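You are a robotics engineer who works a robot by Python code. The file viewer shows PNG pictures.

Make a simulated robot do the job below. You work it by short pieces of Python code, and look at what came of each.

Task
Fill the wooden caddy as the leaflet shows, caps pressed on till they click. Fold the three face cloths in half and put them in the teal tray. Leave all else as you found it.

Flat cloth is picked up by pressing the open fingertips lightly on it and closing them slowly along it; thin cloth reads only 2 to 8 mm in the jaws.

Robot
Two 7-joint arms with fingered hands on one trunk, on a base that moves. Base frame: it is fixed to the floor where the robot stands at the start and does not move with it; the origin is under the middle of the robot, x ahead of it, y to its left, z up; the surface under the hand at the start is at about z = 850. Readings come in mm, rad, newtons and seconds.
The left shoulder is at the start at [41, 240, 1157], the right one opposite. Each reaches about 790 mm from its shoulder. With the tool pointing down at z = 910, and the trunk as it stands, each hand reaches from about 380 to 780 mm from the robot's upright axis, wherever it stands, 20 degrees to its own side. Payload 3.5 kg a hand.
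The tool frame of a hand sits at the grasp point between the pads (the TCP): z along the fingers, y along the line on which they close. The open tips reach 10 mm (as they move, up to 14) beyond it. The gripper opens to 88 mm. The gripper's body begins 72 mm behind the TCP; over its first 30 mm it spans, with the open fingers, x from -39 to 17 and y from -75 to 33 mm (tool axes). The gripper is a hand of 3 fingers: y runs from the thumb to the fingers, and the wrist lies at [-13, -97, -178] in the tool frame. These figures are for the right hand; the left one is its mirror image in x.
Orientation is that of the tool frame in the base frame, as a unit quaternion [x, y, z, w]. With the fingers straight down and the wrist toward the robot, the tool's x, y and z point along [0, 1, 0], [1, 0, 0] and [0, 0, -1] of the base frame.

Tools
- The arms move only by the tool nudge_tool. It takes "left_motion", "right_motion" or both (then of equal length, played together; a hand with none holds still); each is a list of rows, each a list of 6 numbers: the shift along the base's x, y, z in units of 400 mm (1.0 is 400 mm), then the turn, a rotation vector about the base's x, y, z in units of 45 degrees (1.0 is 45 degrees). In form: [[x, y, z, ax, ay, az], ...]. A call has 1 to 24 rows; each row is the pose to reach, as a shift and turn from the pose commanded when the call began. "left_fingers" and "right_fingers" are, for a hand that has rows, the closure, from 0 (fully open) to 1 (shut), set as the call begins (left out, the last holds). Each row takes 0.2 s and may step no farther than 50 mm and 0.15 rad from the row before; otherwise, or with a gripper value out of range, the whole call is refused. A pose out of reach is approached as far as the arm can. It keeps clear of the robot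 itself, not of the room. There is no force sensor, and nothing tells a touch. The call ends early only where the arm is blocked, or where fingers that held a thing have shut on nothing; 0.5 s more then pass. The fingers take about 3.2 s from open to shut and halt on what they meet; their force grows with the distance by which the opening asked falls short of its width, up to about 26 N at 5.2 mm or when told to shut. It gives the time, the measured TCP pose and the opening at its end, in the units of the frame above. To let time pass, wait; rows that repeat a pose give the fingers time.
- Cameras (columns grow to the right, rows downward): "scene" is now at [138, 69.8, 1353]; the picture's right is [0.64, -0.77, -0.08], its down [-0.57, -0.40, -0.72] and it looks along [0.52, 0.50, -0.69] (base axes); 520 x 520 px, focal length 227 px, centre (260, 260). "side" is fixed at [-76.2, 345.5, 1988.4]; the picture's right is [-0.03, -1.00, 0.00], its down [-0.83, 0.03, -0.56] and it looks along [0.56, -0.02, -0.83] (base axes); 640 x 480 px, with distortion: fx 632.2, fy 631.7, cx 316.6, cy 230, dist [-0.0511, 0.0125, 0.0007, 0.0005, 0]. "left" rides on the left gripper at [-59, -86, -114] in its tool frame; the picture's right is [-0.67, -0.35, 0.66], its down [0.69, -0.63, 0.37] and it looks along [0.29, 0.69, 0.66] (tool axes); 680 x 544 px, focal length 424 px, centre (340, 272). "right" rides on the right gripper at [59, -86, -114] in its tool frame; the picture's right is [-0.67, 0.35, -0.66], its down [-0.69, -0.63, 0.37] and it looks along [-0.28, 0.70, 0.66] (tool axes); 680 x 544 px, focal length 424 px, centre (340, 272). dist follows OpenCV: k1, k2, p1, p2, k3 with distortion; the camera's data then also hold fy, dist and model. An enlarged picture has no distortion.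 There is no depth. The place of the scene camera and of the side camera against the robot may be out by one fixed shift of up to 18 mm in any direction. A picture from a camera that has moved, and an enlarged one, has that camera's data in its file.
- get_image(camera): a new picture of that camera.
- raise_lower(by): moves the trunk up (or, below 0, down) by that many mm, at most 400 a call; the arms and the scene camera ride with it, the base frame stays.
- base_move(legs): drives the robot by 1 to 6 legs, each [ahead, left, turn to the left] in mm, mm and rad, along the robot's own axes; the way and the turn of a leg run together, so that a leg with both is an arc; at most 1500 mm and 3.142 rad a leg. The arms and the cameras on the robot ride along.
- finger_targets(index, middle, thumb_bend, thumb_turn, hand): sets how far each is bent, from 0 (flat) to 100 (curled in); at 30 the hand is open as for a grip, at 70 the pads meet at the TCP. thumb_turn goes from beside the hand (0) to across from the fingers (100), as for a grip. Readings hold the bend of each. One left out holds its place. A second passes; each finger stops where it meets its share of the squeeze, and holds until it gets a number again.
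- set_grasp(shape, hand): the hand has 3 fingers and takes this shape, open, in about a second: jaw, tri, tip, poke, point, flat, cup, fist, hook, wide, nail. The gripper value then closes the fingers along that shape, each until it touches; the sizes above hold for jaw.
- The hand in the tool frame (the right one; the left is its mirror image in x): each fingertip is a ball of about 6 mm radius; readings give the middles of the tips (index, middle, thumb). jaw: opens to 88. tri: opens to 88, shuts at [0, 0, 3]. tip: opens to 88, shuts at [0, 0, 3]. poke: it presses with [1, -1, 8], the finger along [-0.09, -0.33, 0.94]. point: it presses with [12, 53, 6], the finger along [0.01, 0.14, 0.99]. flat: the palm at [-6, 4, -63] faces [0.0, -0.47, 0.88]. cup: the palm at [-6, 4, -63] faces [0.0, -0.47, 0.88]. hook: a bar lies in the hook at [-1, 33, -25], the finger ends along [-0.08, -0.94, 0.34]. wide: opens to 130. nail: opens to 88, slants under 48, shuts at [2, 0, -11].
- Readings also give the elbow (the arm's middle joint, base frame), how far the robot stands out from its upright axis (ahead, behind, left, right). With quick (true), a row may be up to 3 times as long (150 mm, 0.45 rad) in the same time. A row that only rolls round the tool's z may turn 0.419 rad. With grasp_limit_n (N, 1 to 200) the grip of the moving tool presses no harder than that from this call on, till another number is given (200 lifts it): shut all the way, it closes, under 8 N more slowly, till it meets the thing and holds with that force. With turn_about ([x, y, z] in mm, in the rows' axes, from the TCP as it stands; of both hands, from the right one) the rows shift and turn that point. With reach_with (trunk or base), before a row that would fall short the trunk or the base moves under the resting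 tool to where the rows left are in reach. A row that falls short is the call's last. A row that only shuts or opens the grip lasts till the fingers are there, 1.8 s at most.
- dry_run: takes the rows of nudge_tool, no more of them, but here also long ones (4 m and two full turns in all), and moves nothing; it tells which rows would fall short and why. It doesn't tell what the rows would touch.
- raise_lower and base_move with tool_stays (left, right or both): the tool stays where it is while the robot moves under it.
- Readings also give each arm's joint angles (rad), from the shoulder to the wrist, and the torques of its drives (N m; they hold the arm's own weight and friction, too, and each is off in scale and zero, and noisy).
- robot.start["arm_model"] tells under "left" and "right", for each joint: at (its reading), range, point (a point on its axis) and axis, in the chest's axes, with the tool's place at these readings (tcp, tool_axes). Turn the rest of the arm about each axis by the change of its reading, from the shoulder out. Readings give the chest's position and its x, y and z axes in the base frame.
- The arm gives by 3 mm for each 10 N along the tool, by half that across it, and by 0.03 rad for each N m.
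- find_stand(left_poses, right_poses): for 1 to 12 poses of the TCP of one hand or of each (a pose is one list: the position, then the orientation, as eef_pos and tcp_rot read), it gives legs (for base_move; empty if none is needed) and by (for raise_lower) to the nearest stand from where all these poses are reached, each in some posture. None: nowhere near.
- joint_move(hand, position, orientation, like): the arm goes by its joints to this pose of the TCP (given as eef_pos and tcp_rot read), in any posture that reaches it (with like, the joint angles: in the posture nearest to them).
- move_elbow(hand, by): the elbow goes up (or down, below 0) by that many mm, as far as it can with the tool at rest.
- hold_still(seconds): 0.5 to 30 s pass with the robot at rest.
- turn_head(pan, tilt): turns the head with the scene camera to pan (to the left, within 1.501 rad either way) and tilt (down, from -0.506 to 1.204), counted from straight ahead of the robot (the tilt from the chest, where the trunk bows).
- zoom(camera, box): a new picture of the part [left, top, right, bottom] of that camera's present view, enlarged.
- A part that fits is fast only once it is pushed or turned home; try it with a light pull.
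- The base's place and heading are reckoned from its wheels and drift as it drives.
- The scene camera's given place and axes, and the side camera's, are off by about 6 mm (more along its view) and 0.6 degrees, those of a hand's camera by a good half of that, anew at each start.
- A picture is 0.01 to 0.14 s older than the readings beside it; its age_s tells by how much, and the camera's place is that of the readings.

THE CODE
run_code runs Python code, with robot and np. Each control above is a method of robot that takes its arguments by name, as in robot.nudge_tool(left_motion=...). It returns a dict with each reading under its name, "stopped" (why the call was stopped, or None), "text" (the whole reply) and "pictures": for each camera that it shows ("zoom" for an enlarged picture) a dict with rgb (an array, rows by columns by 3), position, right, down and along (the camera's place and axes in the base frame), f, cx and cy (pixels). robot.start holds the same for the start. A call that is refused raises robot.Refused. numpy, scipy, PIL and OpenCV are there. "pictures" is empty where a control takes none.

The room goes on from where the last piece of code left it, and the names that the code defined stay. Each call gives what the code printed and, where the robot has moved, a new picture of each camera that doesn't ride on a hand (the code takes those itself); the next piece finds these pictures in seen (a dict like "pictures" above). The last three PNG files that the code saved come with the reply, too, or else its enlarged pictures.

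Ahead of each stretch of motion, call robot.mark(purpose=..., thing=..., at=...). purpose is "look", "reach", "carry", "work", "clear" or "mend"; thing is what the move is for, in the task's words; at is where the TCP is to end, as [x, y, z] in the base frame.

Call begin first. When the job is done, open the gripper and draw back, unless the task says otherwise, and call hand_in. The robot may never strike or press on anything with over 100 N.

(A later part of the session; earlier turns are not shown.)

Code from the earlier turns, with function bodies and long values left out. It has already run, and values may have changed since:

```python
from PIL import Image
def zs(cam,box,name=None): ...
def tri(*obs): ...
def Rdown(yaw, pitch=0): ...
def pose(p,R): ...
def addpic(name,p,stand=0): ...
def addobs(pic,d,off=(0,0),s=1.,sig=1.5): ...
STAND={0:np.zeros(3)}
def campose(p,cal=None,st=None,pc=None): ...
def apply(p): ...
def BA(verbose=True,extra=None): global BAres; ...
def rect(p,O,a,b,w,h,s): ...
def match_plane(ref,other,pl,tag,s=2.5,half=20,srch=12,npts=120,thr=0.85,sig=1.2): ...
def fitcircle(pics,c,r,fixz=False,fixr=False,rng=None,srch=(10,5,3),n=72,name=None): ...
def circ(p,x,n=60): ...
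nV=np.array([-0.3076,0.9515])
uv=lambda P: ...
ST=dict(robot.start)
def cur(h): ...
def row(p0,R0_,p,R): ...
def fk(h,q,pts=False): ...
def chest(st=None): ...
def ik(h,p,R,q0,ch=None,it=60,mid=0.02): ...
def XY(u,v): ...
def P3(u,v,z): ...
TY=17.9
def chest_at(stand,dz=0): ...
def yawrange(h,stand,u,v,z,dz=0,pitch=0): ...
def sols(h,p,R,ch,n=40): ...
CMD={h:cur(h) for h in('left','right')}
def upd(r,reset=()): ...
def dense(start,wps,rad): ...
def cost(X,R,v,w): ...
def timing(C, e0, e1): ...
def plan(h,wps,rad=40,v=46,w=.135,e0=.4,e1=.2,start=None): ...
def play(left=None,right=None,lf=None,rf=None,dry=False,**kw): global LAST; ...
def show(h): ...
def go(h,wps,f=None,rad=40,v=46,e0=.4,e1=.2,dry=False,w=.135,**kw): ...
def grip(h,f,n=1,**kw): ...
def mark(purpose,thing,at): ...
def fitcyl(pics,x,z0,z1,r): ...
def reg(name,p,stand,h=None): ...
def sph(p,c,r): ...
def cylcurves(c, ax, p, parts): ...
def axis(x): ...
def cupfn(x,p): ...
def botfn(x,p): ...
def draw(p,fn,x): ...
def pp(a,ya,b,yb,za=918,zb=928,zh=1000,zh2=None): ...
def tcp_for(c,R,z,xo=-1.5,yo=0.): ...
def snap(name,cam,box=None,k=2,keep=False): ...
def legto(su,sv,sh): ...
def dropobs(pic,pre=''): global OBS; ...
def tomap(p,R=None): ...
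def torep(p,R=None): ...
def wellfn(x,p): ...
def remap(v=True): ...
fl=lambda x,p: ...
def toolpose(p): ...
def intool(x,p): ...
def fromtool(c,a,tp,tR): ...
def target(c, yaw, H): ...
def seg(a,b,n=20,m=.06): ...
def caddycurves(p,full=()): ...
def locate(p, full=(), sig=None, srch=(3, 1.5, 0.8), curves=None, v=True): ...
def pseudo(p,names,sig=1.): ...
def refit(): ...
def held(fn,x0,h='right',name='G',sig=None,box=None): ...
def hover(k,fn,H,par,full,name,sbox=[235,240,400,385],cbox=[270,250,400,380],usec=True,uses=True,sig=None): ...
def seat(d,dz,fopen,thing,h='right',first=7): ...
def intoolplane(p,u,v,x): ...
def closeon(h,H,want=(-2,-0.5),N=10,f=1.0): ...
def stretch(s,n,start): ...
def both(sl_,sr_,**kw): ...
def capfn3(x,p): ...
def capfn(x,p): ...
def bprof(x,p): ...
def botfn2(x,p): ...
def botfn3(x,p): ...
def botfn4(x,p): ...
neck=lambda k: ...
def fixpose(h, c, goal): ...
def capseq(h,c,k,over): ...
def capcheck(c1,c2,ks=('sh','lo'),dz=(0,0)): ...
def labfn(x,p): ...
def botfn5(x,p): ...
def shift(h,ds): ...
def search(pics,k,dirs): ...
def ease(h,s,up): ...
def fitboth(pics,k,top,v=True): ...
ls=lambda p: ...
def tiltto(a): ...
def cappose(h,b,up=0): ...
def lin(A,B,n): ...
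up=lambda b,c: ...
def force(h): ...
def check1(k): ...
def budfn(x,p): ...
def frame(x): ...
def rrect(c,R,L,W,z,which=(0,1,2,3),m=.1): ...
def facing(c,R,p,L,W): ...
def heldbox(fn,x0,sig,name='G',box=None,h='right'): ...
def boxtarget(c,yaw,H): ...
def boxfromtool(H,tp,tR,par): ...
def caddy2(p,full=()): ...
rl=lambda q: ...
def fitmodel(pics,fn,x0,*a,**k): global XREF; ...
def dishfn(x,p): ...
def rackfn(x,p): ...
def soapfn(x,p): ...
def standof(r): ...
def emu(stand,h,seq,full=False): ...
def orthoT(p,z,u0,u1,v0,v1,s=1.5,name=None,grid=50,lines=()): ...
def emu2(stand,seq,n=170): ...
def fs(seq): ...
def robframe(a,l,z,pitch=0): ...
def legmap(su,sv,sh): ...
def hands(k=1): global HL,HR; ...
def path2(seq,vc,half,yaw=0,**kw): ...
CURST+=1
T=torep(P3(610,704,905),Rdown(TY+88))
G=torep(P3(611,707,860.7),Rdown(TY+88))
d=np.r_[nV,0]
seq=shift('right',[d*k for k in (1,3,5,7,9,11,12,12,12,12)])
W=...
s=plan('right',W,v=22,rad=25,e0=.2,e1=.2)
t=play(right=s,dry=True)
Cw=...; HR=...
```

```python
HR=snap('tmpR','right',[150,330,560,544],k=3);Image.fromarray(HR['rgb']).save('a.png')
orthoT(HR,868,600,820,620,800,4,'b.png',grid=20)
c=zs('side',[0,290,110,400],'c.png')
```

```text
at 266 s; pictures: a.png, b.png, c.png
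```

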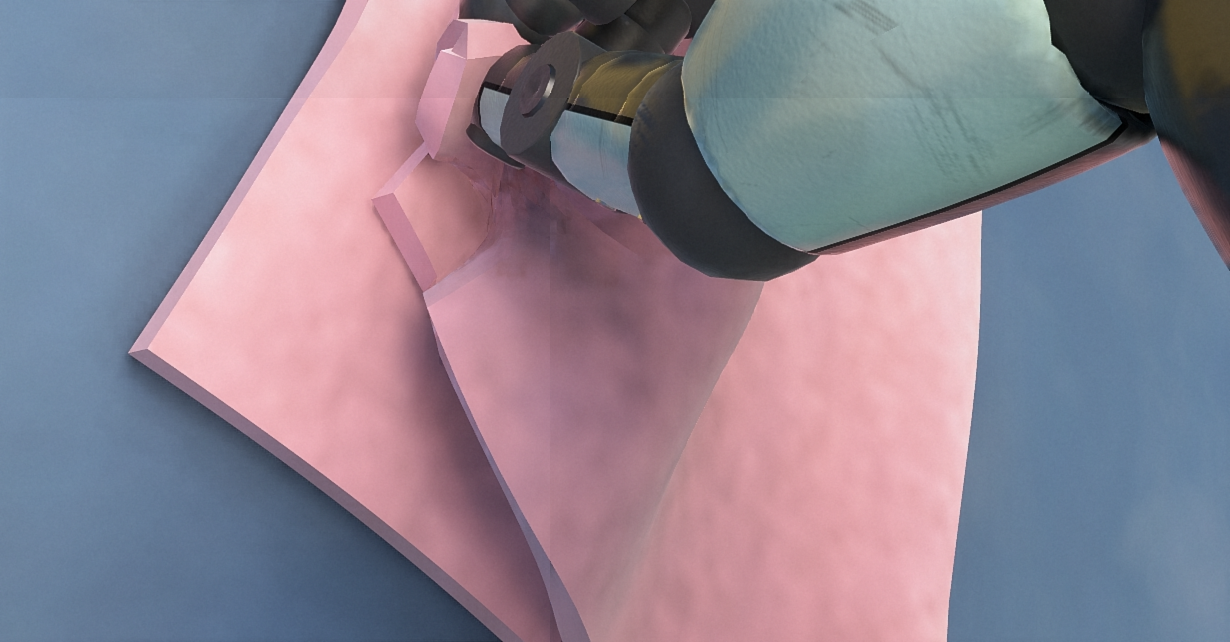

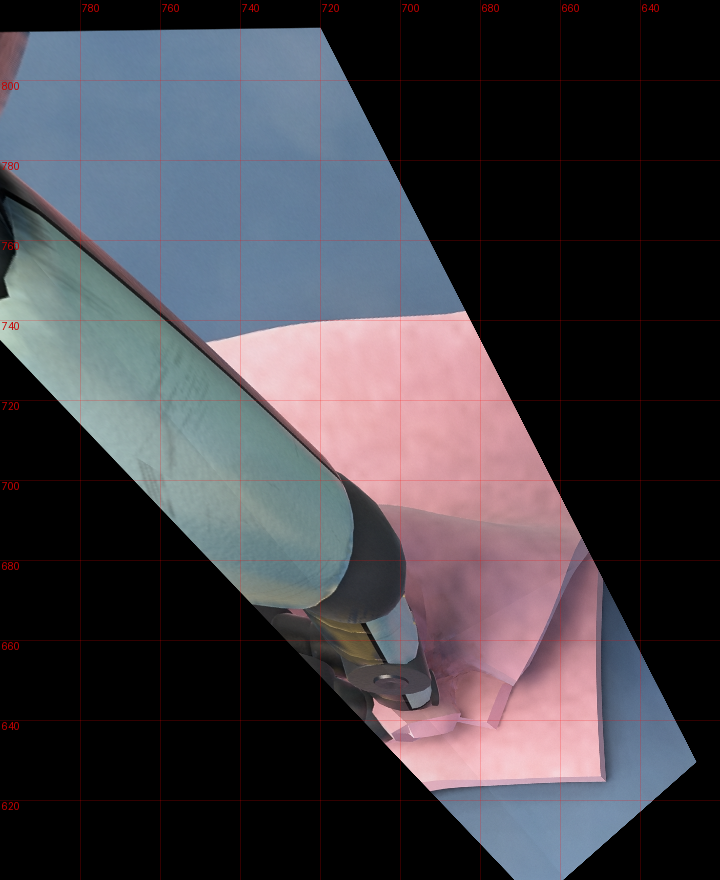

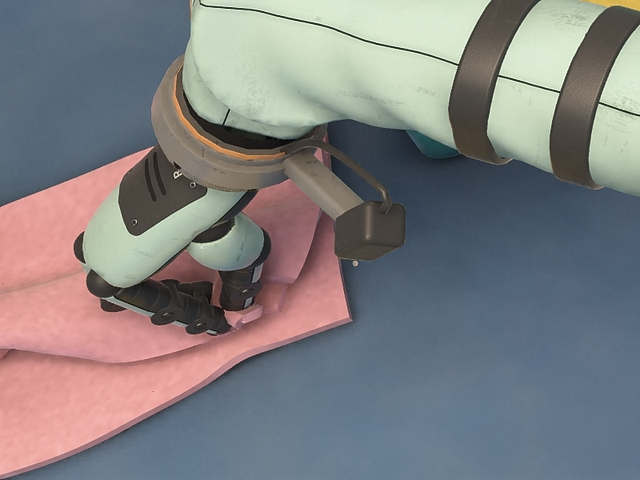

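```python
W=[torep(P3(*q[:3]),Rdown(TY+q[3])) for q in ((668,700,925,88),(730,698,950,75),(800,700,930,60),(825,704,895,55))]
s=plan('right',W,v=28,rad=30,e0=.2,e1=.2);t=play(right=s,dry=True);print(len(s),t)
print([round(float(np.linalg.norm(a[0]-CMD['left'][0]))) for a in s])
print(emu2((142,683,0),[(645,780,930),(645,780,861),(660,780,1000),(640,700,1120),(600,660,1125)]))
print(emu2((188,470,0),[(640,449,1125),(760,449,1105),(800,449,1075),(870,449,1010),(930,449,958),(880,449,955),(820,449,925),(787,449,888)]))
```

```text
12 right hand would fall short: row 11, 12 (row 11: the arm is stretched; short by 8.0 mm and 0.017 rad; the last pose is in reach with the trunk moved by -150.0 mm; with reach_with the robot looks for a place from which the rows are in reach)
right fingertips at the last pose, as now bent (base frame): [[558.0, 920.0, 891.0], [572.0, 919.0, 894.0], [561.0, 909.0, 894.0]]
[196, 195, 194, 194, 195, 197, 198, 200, 202, 203, 204, 205]
every row is in reach
every row is in reach
at 266 s; pictures: scene, side
```

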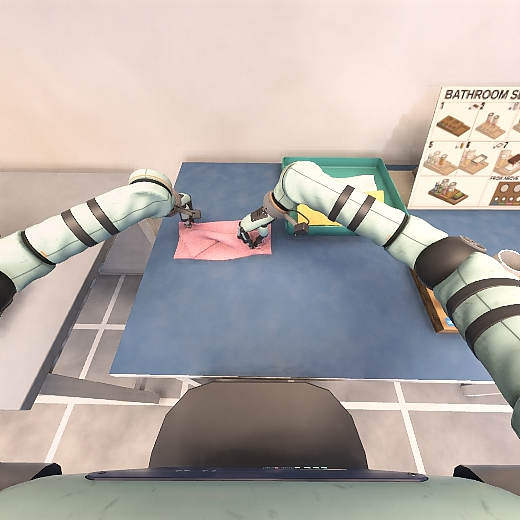

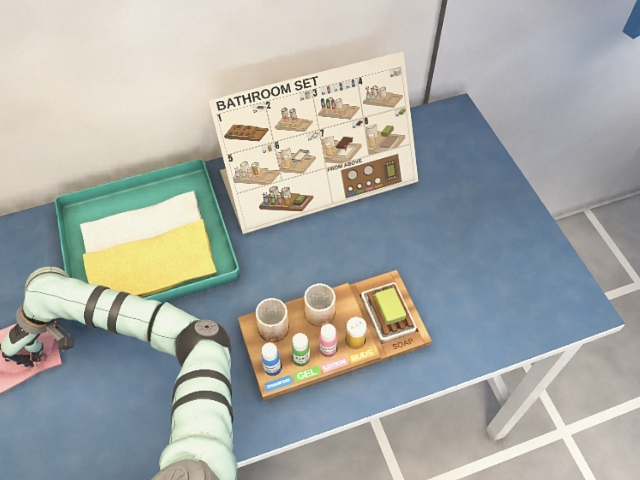

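```python
W=[torep(P3(*q[:3]),Rdown(TY+q[3])) for q in ((668,700,925,85),(725,698,950,70),(775,700,930,55),(795,702,900,50))]
s=plan('right',W,v=28,rad=30,e0=.2,e1=.2);t=play(right=s,dry=True);print(len(s),t)
if 'every row is in reach' in t:
    mark('mend','pink face cloth',W[-1][0]);play(right=s);show('right')
    play(left=[CMD['left']],right=[CMD['right']],lf=.64,rf=.64);print(ST['left_gripper_width'],ST['right_gripper_width'])
    TL=torep(P3(630,880,925),Rdown(TY+3));TR=torep(P3(642,678,925),Rdown(TY+3))
    sL=plan('left',[(CMD['left'][0]+[0,0,62],CMD['left'][1]),TL],v=36,rad=25);sR=plan('right',[(CMD['right'][0]+[0,0,50],CMD['right'][1]),TR],v=36,rad=25)
    t=both(sL,sR,dry=True);print(t)
    if 'every row is in reach' in t:
        mark('mend','pink face cloth',TR[0]);both(sL,sR)
    HR=snap('tmpR','right',k=2);HL=snap('tmpL','left',k=2)
    orthoT(HL,855,560,860,600,960,2.5,'a.png',grid=20);orthoT(HR,855,560,860,600,960,2.5,'b.png',grid=20)
    Cw=snap('tmpC','scene',[150,180,310,310],k=4);orthoT(Cw,855,560,860,600,960,2.5,'c.png',grid=20)
```

```text
11 every row is in reach
right fingertips at the last pose, as now bent (base frame): [[530.0, 909.0, 896.0], [545.0, 907.0, 899.0], [532.0, 898.0, 899.0]]
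right t 268.1 pos [534.6 905.  899.6] err [ 1.3 -0.4 -0.4] rot err [0.2 0.1 0.3] w 3.0 q [1.389, 0.319, -0.934, 0.827, 1.573, -1.117, 0.084] elbow [333.0, 579.0, 1086.0] tips [[5.5, 3.2, 3.6], [-7.5, 8.4, 2.2], [-2.0, -5.4, 1.5]]
33.0 31.0
every row is in reach
left fingertips at the last pose, as now bent (base frame): [[344.0, 1025.0, 922.0], [339.0, 1039.0, 922.0], [300.0, 1014.0, 923.0]]
right fingertips at the last pose, as now bent (base frame): [[414.0, 847.0, 922.0], [419.0, 834.0, 922.0], [375.0, 826.0, 922.0]]
left t 273.0 pos [ 321.3 1022.1  925.9] err [-0.1 -1.5  0.9] rot err [ 0.   0.3 -0.2] w 33.0 q [0.965, 1.066, -0.848, 2.161, 1.279, -1.787, 1.796] elbow [22.0, 1200.0, 1079.0] tips [[-5.5, 22.2, 2.6], [8.5, 22.0, 3.0], [0.1, -23.0, 2.6]]
right t 273.0 pos [394.5 834.9 925.6] err [-0.8 -0.3  0.6] rot err [ 0.  -0.2  0.2] w 31.0 q [1.367, 0.592, -1.194, 1.868, 1.302, -1.874, 2.051] elbow [351.0, 502.0, 1097.0] tips [[5.3, 22.6, 3.5], [-9.1, 22.4, 3.1], [-0.1, -21.9, 3.2]]
at 273 s; pictures: scene, side, a.png, b.png, c.png
```

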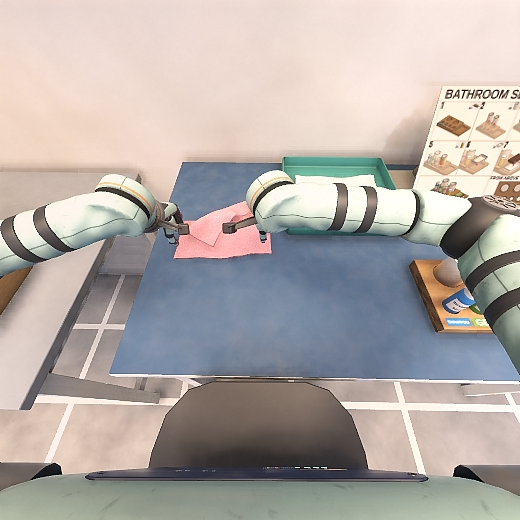

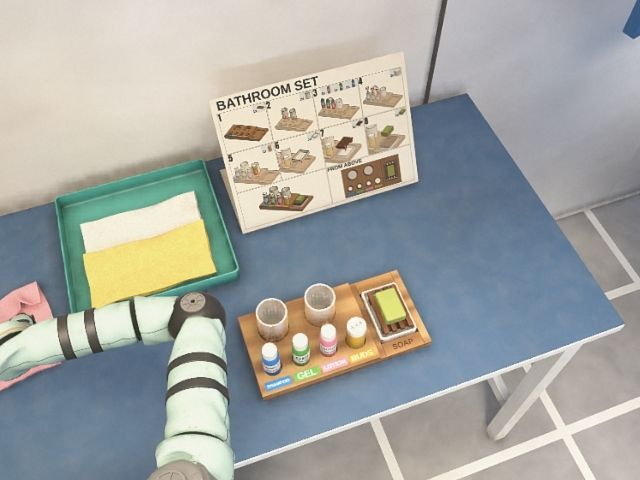

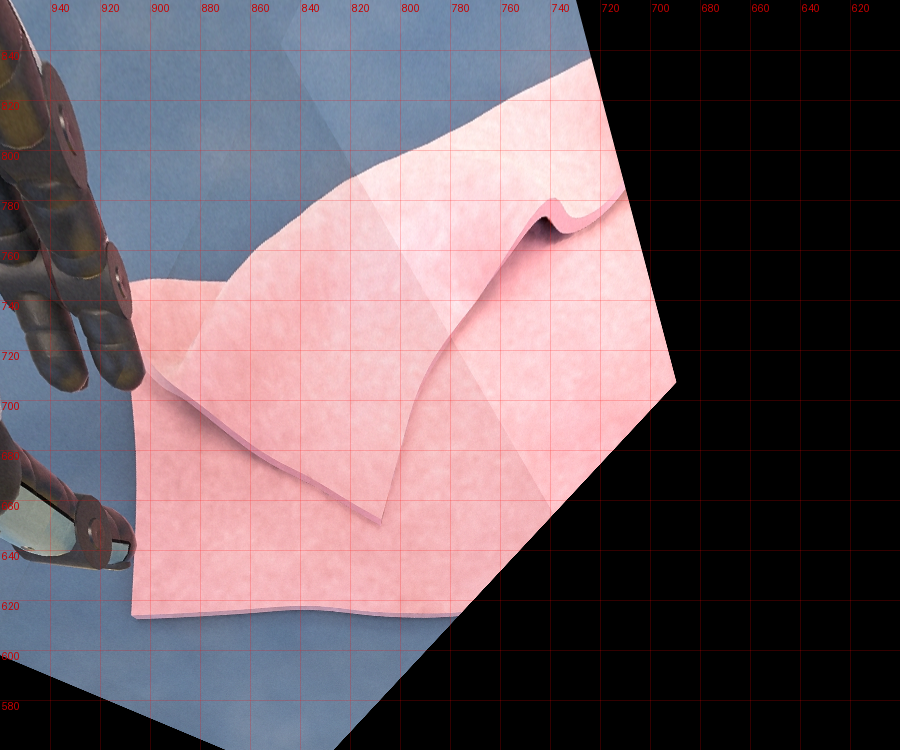

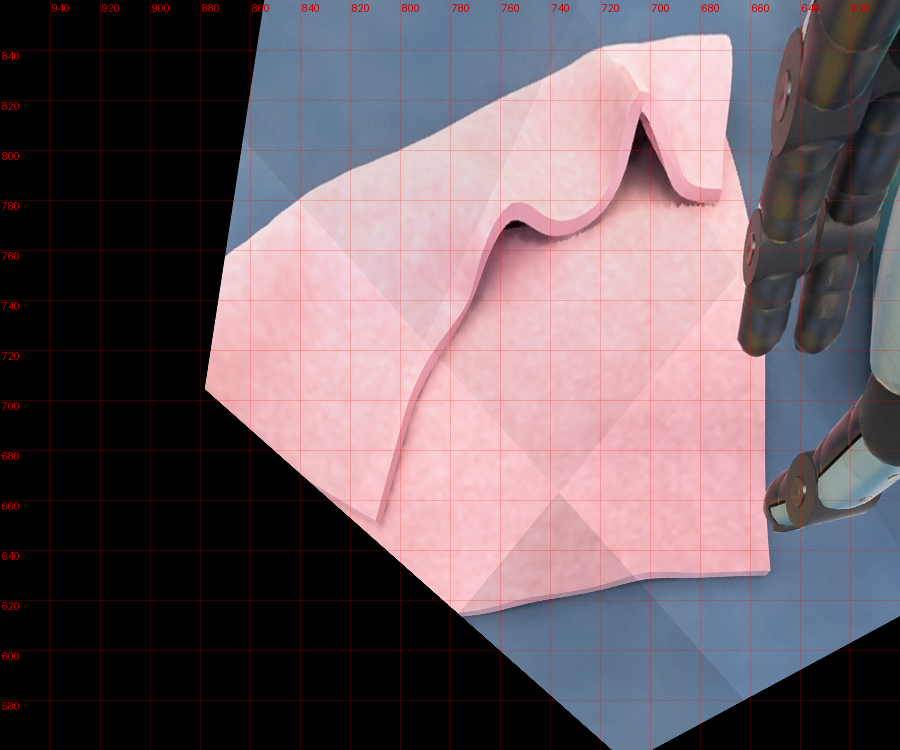

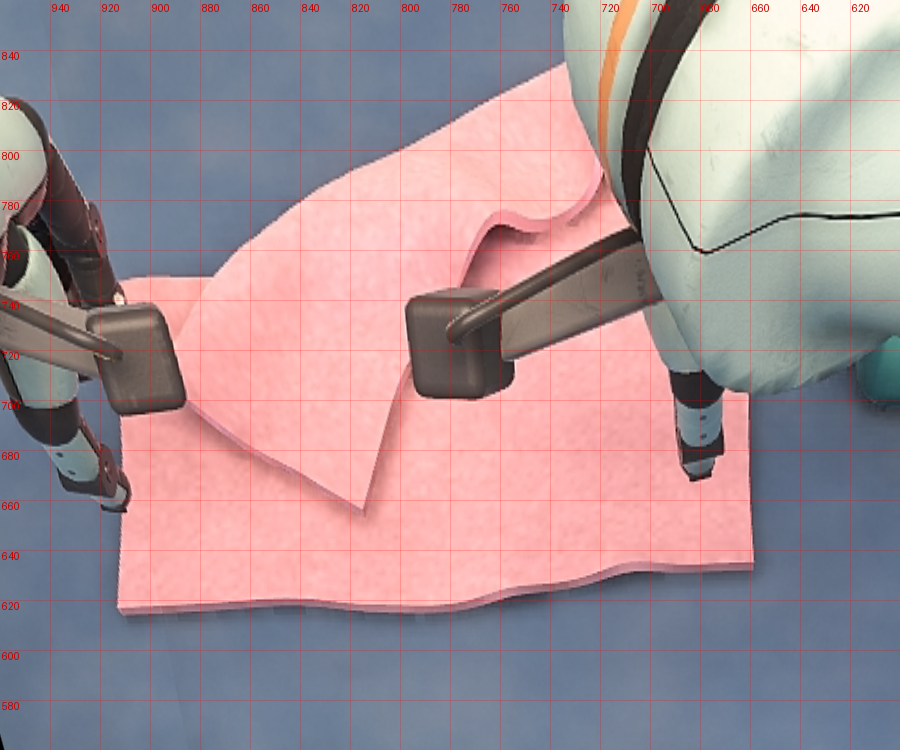

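```python
GL=torep(P3(642,883,860.7),Rdown(TY+2));GR=torep(P3(658,677,860.7),Rdown(TY+2))
sL=plan('left',[(GL[0]+[0,0,25],GL[1]),GL],v=25,e1=.08,rad=20);sR=plan('right',[(GR[0]+[0,0,25],GR[1]),GR],v=25,e1=.08,rad=20)
mark('mend','pink face cloth',GR[0]);both(sL,sR)
dl=cur('left')[0][2]-GL[0][2];dr=cur('right')[0][2]-GR[0][2];print(dl,dr)
if 1.5<dl<4.5 and 1.5<dr<4.5:
    play(left=[CMD['left']]*2,right=[CMD['right']]*2,lf=1,rf=1,grasp_limit_n=20);show('left');show('right')
a=zs('left',[240,240,520,500],'a.png');b=zs('right',[160,240,440,500],'b.png')
Cw=snap('tmpC','scene',[150,180,310,310],k=4);orthoT(Cw,855,560,860,600,960,2.5,'c.png',grid=20)
```

```text
left t 274.4 pos [ 331.7 1028.4  862.8] err [-0.2 -1.8  2.1] rot err [ 0.1 -0.1 -0.1] w 33.3 q [0.853, 0.995, -0.894, 2.044, 1.051, -1.613, 1.676] elbow [14.0, 1190.0, 1043.0] tips [[-5.5, 22.2, 2.6], [8.5, 22.0, 3.0], [-0.1, -21.5, 1.7]]
right t 274.4 pos [410.3 838.6 863.2] err [-0.5 -0.6  2.5] rot err [ 0.3  0.1 -0.2] w 31.2 q [1.262, 0.536, -1.243, 1.733, 1.107, -1.721, 1.97] elbow [340.0, 505.0, 1061.0] tips [[5.3, 22.6, 3.5], [-9.1, 22.4, 3.1], [-0.1, -21.9, 3.2]]
2.099999999999909 2.5
left t 276.7 pos [ 332.3 1027.8  863.1] err [ 0.4 -2.4  2.4] rot err [ 0.1 -0.1 -0.1] w 2.2 q [0.853, 0.995, -0.892, 2.044, 1.052, -1.613, 1.676] elbow [14.0, 1190.0, 1043.0] tips [[-5.5, 3.4, 3.4], [8.9, 7.2, 3.4], [0.2, -8.2, 1.8]]
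right t 276.7 pos [411.3 838.3 862.9] err [ 0.5 -0.9  2.2] rot err [ 0.3 -0.1 -0.2] w 6.1 q [1.262, 0.536, -1.241, 1.731, 1.105, -1.721, 1.969] elbow [340.0, 505.0, 1060.0] tips [[4.8, 4.2, 2.3], [-9.3, 5.7, 1.9], [0.0, -7.6, 0.3]]
at 277 s; pictures: scene, side, a.png, b.png, c.png
```

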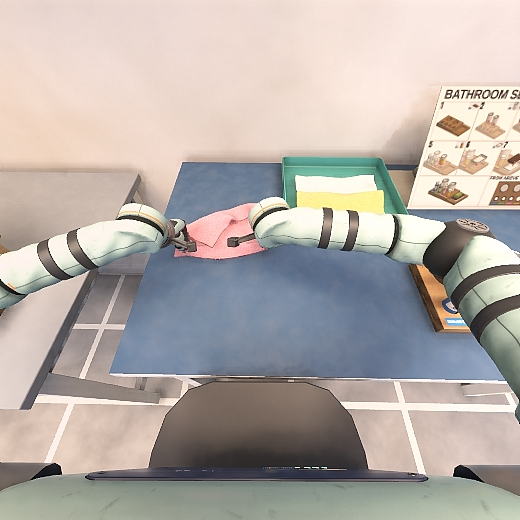

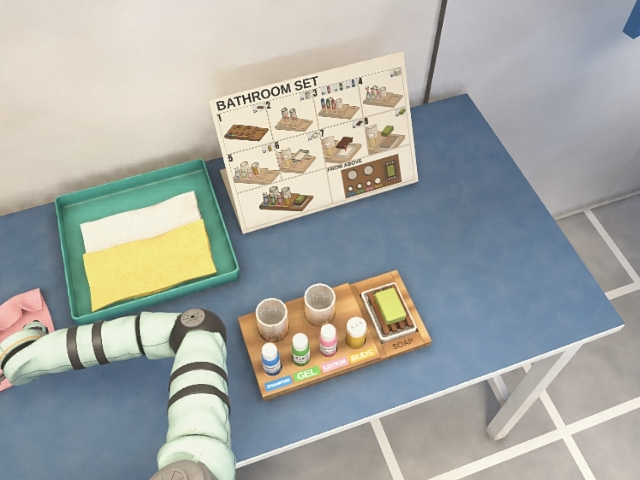

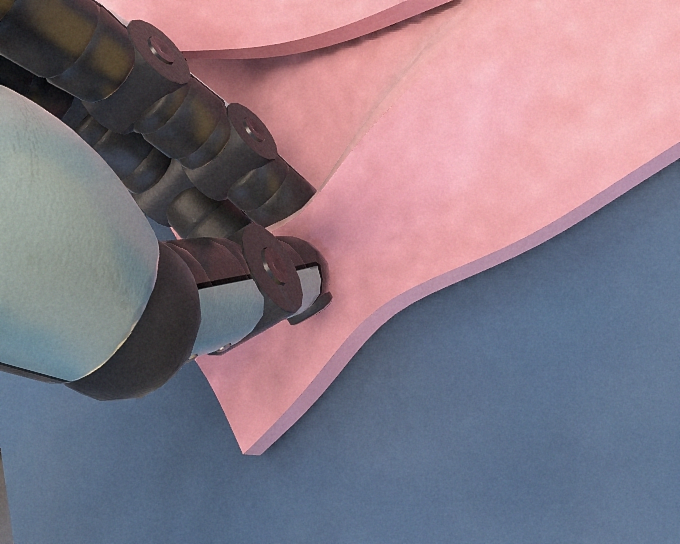

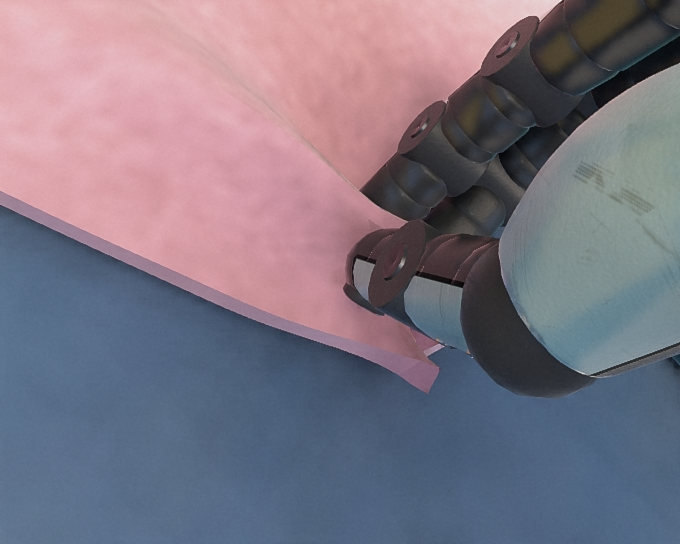

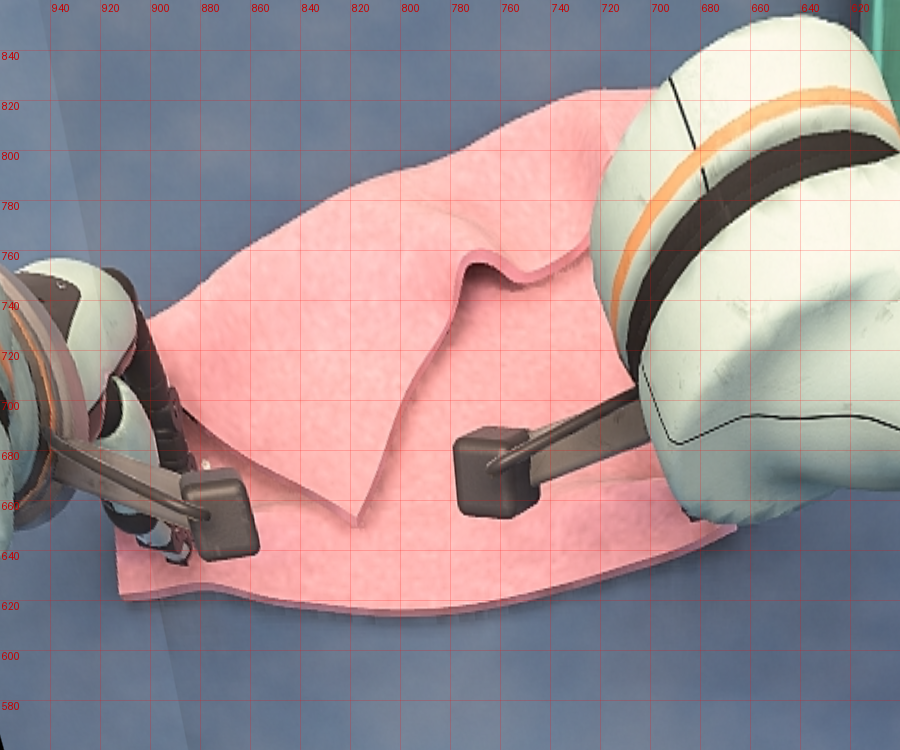

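```python
def pair(seq,half,**kw):
    # seq of (u,v,z,yaw[,pitch]); both hands stay a fixed distance apart
    cL,cR=CMD['left'],CMD['right'];mid=((cL[0]+cR[0])/2,cL[1]);d0=(cL[0]-cR[0])/2
    W=[torep(P3(*q[:3]),Rdown(TY+q[3],q[4] if len(q)>4 else 0)) for q in seq]
    s=plan('left',W,start=mid,**kw);n=len(s)
    q=seq[-1];dE=torep(P3(-half*np.sin(np.radians(q[3])),half*np.cos(np.radians(q[3])),0))-torep(P3(0,0,0))
    L=np.r_[0,np.cumsum([np.linalg.norm(a[0]-b_[0]) for a,b_ in zip([mid]+s[:-1],s)])][1:];L/=L[-1]
    sl=[];sr=[]
    for a,f in zip(s,L):
        d=d0*(1-f)+dE*f;d*=(np.linalg.norm(d0)*(1-f)+half*f)/np.linalg.norm(d)
        sl.append((a[0]+d,a[1]));sr.append((a[0]-d,a[1]))
    return sl,sr
sL,sR=pair([(672,780,990,2),(665,775,1120,1),(590,661,1132,0)],103.5,v=32,e0=.12,e1=.15,rad=45)
print(len(sL),[round(a[0][2]) for a in sL]);t=both(sL,sR,dry=True);print(t)
if 'every row is in reach' in t:
    mark('mend','pink face cloth',sR[-1][0]);both(sL,sR)
    hands()
    Cw=snap('tmpC','scene',[150,120,390,340],k=3);Image.fromarray(Cw['rgb']).save('c.png')
```

```text
16 [864, 879, 903, 934, 964, 995, 1025, 1056, 1086, 1113, 1124, 1126, 1129, 1131, 1132, 1132]
every row is in reach
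left fingertips at the last pose, as now bent (base frame): [[325.0, 897.0, 1129.0], [322.0, 910.0, 1129.0], [312.0, 898.0, 1130.0]]
right fingertips at the last pose, as now bent (base frame): [[386.0, 709.0, 1129.0], [392.0, 697.0, 1130.0], [376.0, 701.0, 1131.0]]
left t 281.2 pos [ 320.   900.  1132.6] err [ 0.9 -1.4  0.6] rot err [ 0.2  0.  -0. ] w 0.0 q [1.773, 0.958, -1.004, 2.105, 2.053, -2.157, 2.231] elbow [115.0, 1141.0, 1249.0] tips [[-6.1, 3.6, 2.2], [9.1, 4.8, 2.4], [-0.2, -8.3, 2.1]]
right t 281.2 pos [ 383.2  703.8 1132.3] err [ 0.1 -0.7  0.3] rot err [ 0.1  0.1 -0. ] w 1.0 q [1.71, 1.121, -0.96, 2.173, 2.042, -2.08, 2.105] elbow [333.0, 385.0, 1245.0] tips [[6.0, 3.9, 2.7], [-10.6, 5.3, 1.3], [1.3, -6.3, 1.6]]
at 282 s; pictures: scene, side, a.png, b.png, c.png
```

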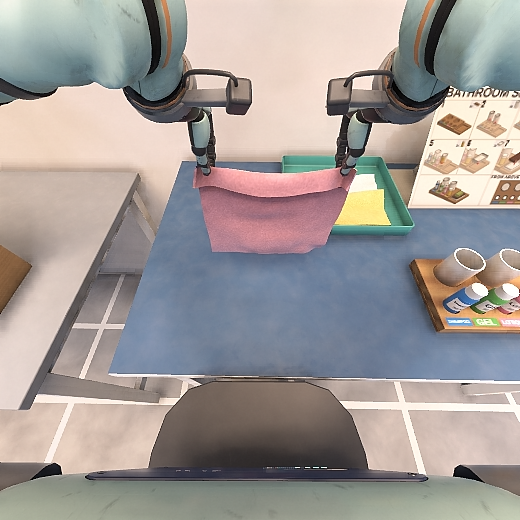

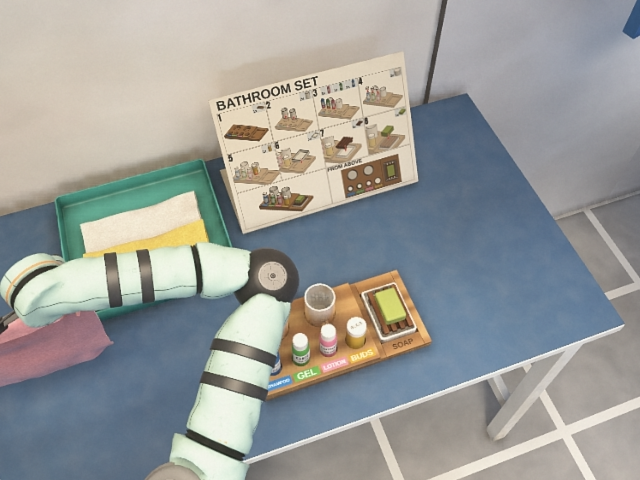

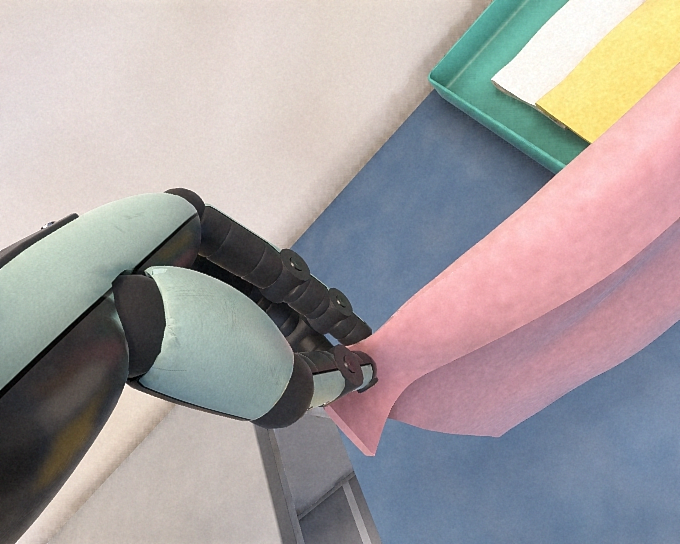

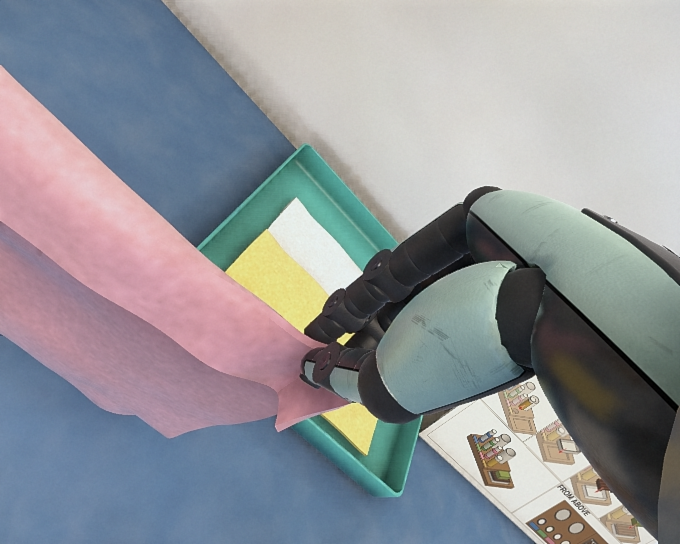

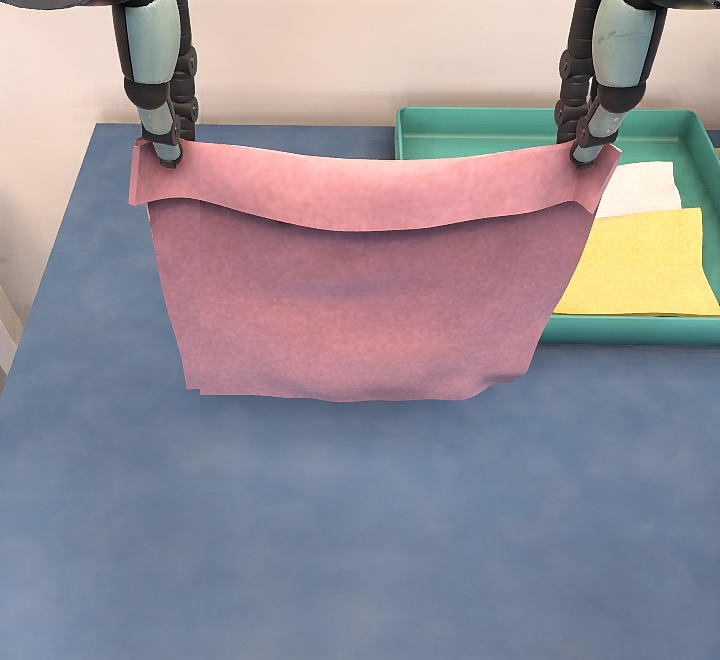

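```python
HL=snap('tmpL','left',[290,280,680,500],k=2);HR=snap('tmpR','right',[0,280,390,500],k=2)
Cw=snap('tmpC','scene',[180,150,370,275],k=4)
Image.fromarray(HL['rgb']).save('a.png');Image.fromarray(HR['rgb']).save('b.png');Image.fromarray(Cw['rgb']).save('c.png')
```

```text
at 282 s; pictures: a.png, b.png, c.png
```

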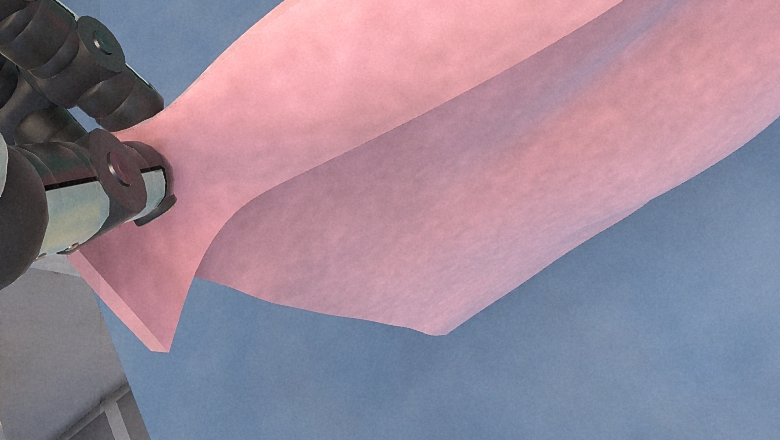

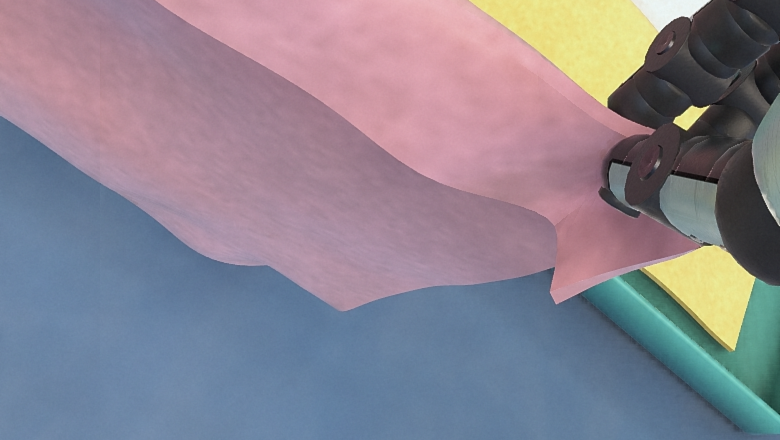

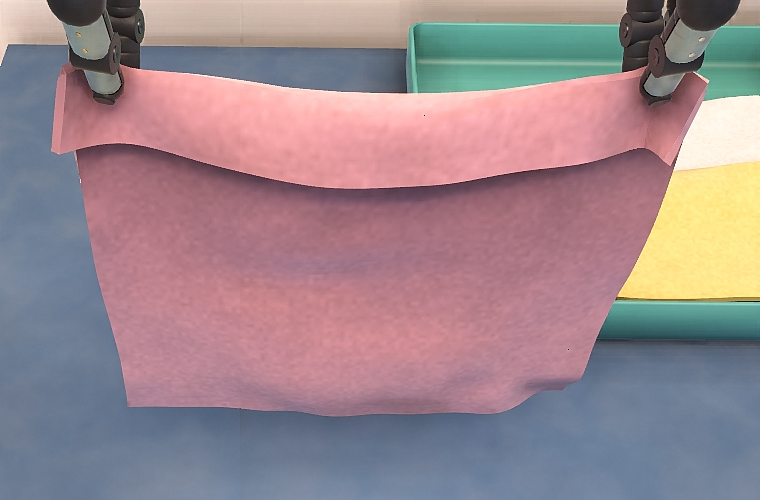

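```python
for n,a_,b_ in(('flapL',(HL,168,351),(Cw,60,154)),('apexL',(HL,70,252),(Cw,63,66)),('hemL',(HL,443,335),(Cw,128,406)),('flapR',(HR,556,303),(Cw,670,166)),('apexR',(HR,702,246),(Cw,706,80)),('hemR',(HR,343,311),(Cw,581,379))):
    X,e=tri(a_,b_)[:2];print(n,uv(X),round(X[2],1),e)
print(uv(tomap(cur('left')[0])),uv(tomap(cur('right')[0])),cur('left')[0][2])
for a in (HL,):pass
c=zs('side',[0,290,130,400],'c.png')
```

```text
flapL [566.  784.2] 1113.7 [2.4, 2.4]
apexL [577.2 777.4] 1142.1 [3.5, 3.5]
hemL [594.8 796.9] 912.8 [2.3, 2.3]
flapR [564.  553.6] 1113.4 [2.6, 2.6]
apexR [571.  550.5] 1145.5 [2.0, 2.0]
hemR [593.  541.1] 943.1 [3.3, 3.3]
[590.4 762.9] [589.9 556.7] 1132.6
at 282 s; pictures: c.png
```

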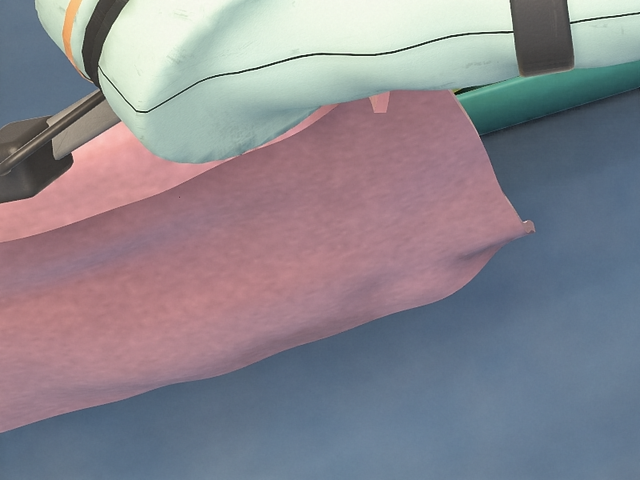

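```python
a=zs('side',[70,320,125,375],'a.png');b=zs('right',[60,360,220,470],'b.png');c=zs('scene',[285,215,345,275],'c.png')
```

```text
at 282 s; pictures: a.png, b.png, c.png
```

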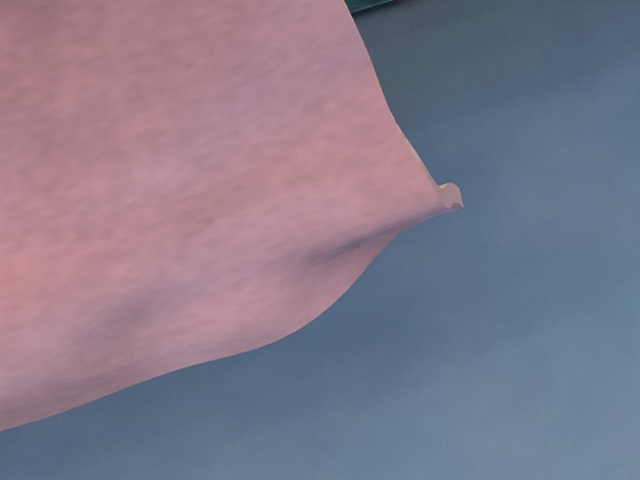

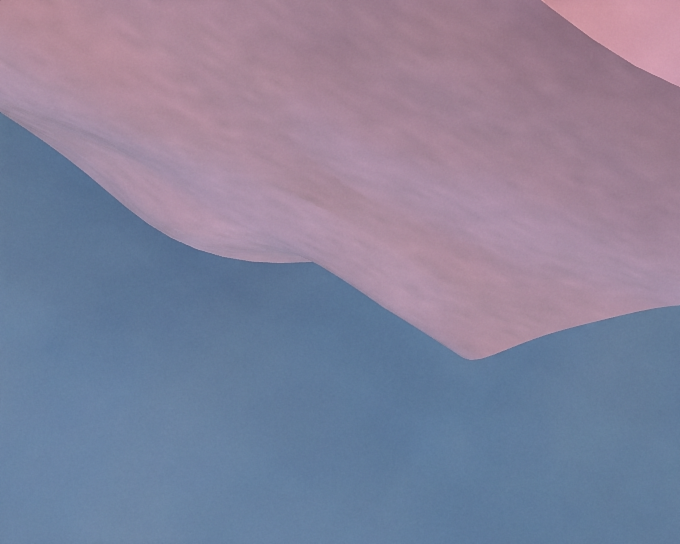

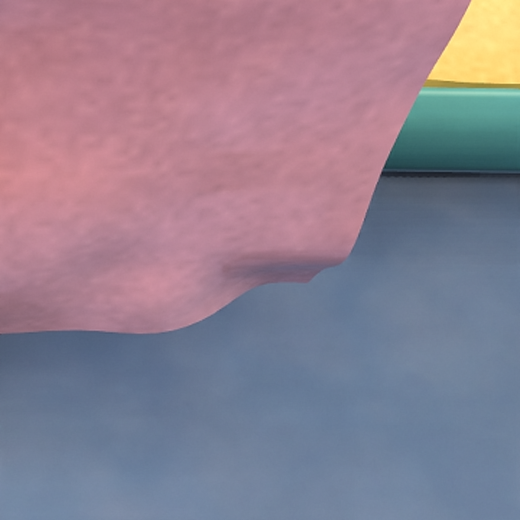

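```python
leg=legmap(190,470,0);print(leg)
mark('carry','pink face cloth',torep(P3(638,344,1132)))
r=robot.base_move(legs=[leg]);upd(r,reset=('left','right'))
CURST+=1;STAND[CURST]=STAND[CURST-1].copy()
print(ST['robot x, y, heading']);show('left');show('right')
print(uv(tomap(cur('left')[0])),uv(tomap(cur('right')[0])))
HL=snap('tmpL','left',k=2);HR=snap('tmpR','right',k=2)
orthoT(HL,887,640,1060,240,660,2,'a.png');orthoT(HR,887,640,1060,240,660,2,'b.png')
Cw=snap('tmpC','scene',[170,130,370,300],k=4);Image.fromarray(Cw['rgb']).save('c.png')
```

```text
[47.564849084929065, -213.18765430897594, -0.004823447584253904]
[31.3, 500.8, 0.312]
left t 284.7 pos [ 433.7  709.1 1132.4] err [0. 0. 0.] rot err [0. 0. 0.] w 0.0 q [1.773, 0.958, -1.004, 2.105, 2.053, -2.159, 2.231] elbow [231.0, 952.0, 1249.0] tips [[-6.1, 3.6, 2.2], [9.1, 4.8, 2.4], [-0.2, -8.3, 2.1]]
right t 284.7 pos [ 495.6  511.9 1132.3] err [0. 0. 0.] rot err [0. 0. 0.] w 1.0 q [1.71, 1.124, -0.958, 2.173, 2.042, -2.08, 2.103] elbow [442.0, 194.0, 1245.0] tips [[6.0, 3.9, 2.7], [-10.6, 5.3, 1.3], [1.3, -6.3, 1.6]]
[639.5 546.2] [637.4 339.5]
at 288 s; pictures: scene, side, a.png, b.png, c.png
```

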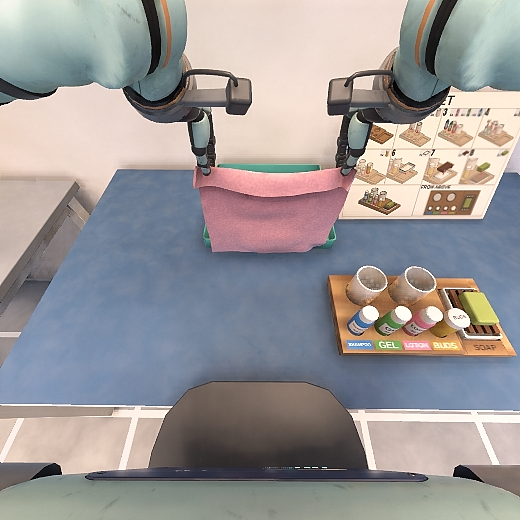

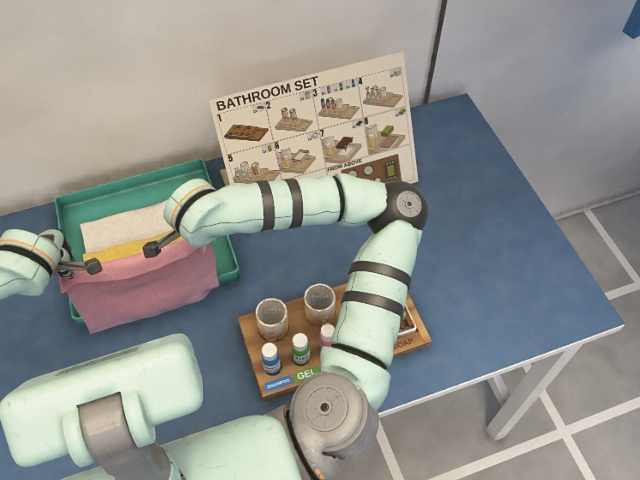

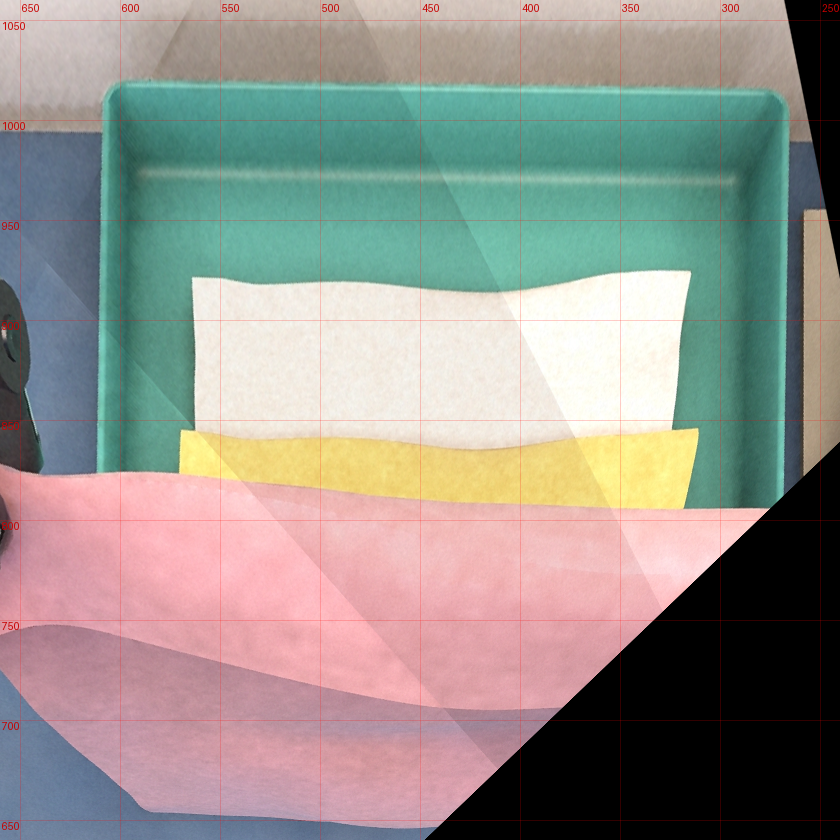

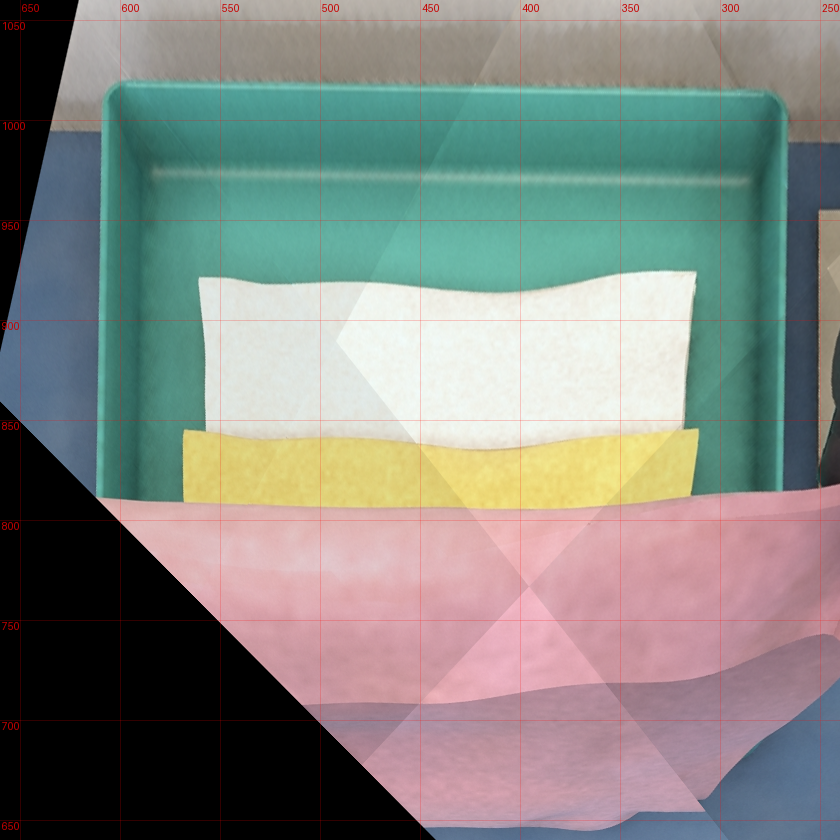

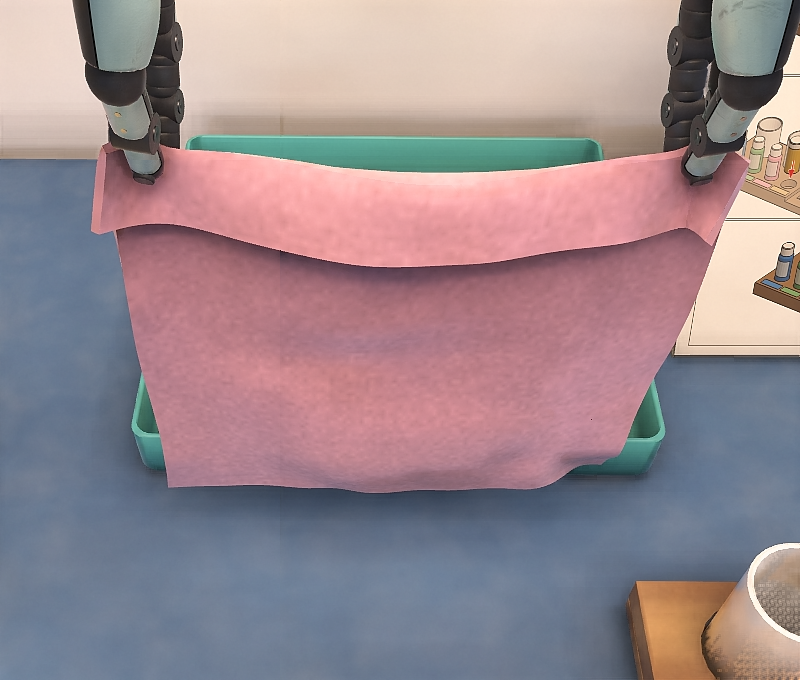

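```python
sL,sR=pair([(645,441,1088,-.8),(700,438,1036,-.8),(790,437,1030,-.8),(850,437,1024,-.8),(885,437,1000,-.8)],105,v=24,e0=.25,e1=.25,rad=30)
print(len(sL));t=both(sL,sR,dry=True);print(t)
if 'every row is in reach' in t:
    mark('carry','pink face cloth',sR[-1][0]);both(sL,sR)
    hands()
    Cw=snap('tmpC','scene',[180,100,360,280],k=4);Image.fromarray(Cw['rgb']).save('c.png')
```

```text
16
every row is in reach
left fingertips at the last pose, as now bent (base frame): [[675.0, 777.0, 997.0], [672.0, 792.0, 997.0], [662.0, 779.0, 998.0]]
right fingertips at the last pose, as now bent (base frame): [[734.0, 588.0, 997.0], [739.0, 573.0, 998.0], [725.0, 580.0, 998.0]]
left t 291.5 pos [670.1 782.8 999.9] err [ 0.3  1.3 -0.1] rot err [ 0.1  0.1 -0.1] w 0.0 q [1.518, 0.483, -0.934, 0.997, 1.292, -1.522, 1.22] elbow [303.0, 863.0, 1137.0] tips [[-6.1, 3.6, 2.2], [9.1, 4.8, 2.4], [-0.2, -8.3, 2.1]]
right t 291.5 pos [732.3 581.9 999.5] err [ 0.3  1.  -0.5] rot err [-0.   0.2 -0.2] w 1.0 q [1.461, 0.621, -0.922, 1.105, 1.33, -1.518, 1.196] elbow [468.0, 313.0, 1134.0] tips [[6.0, 3.9, 2.7], [-10.6, 5.3, 1.3], [-0.1, -6.8, 2.4]]
at 292 s; pictures: scene, side, a.png, b.png, c.png
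```

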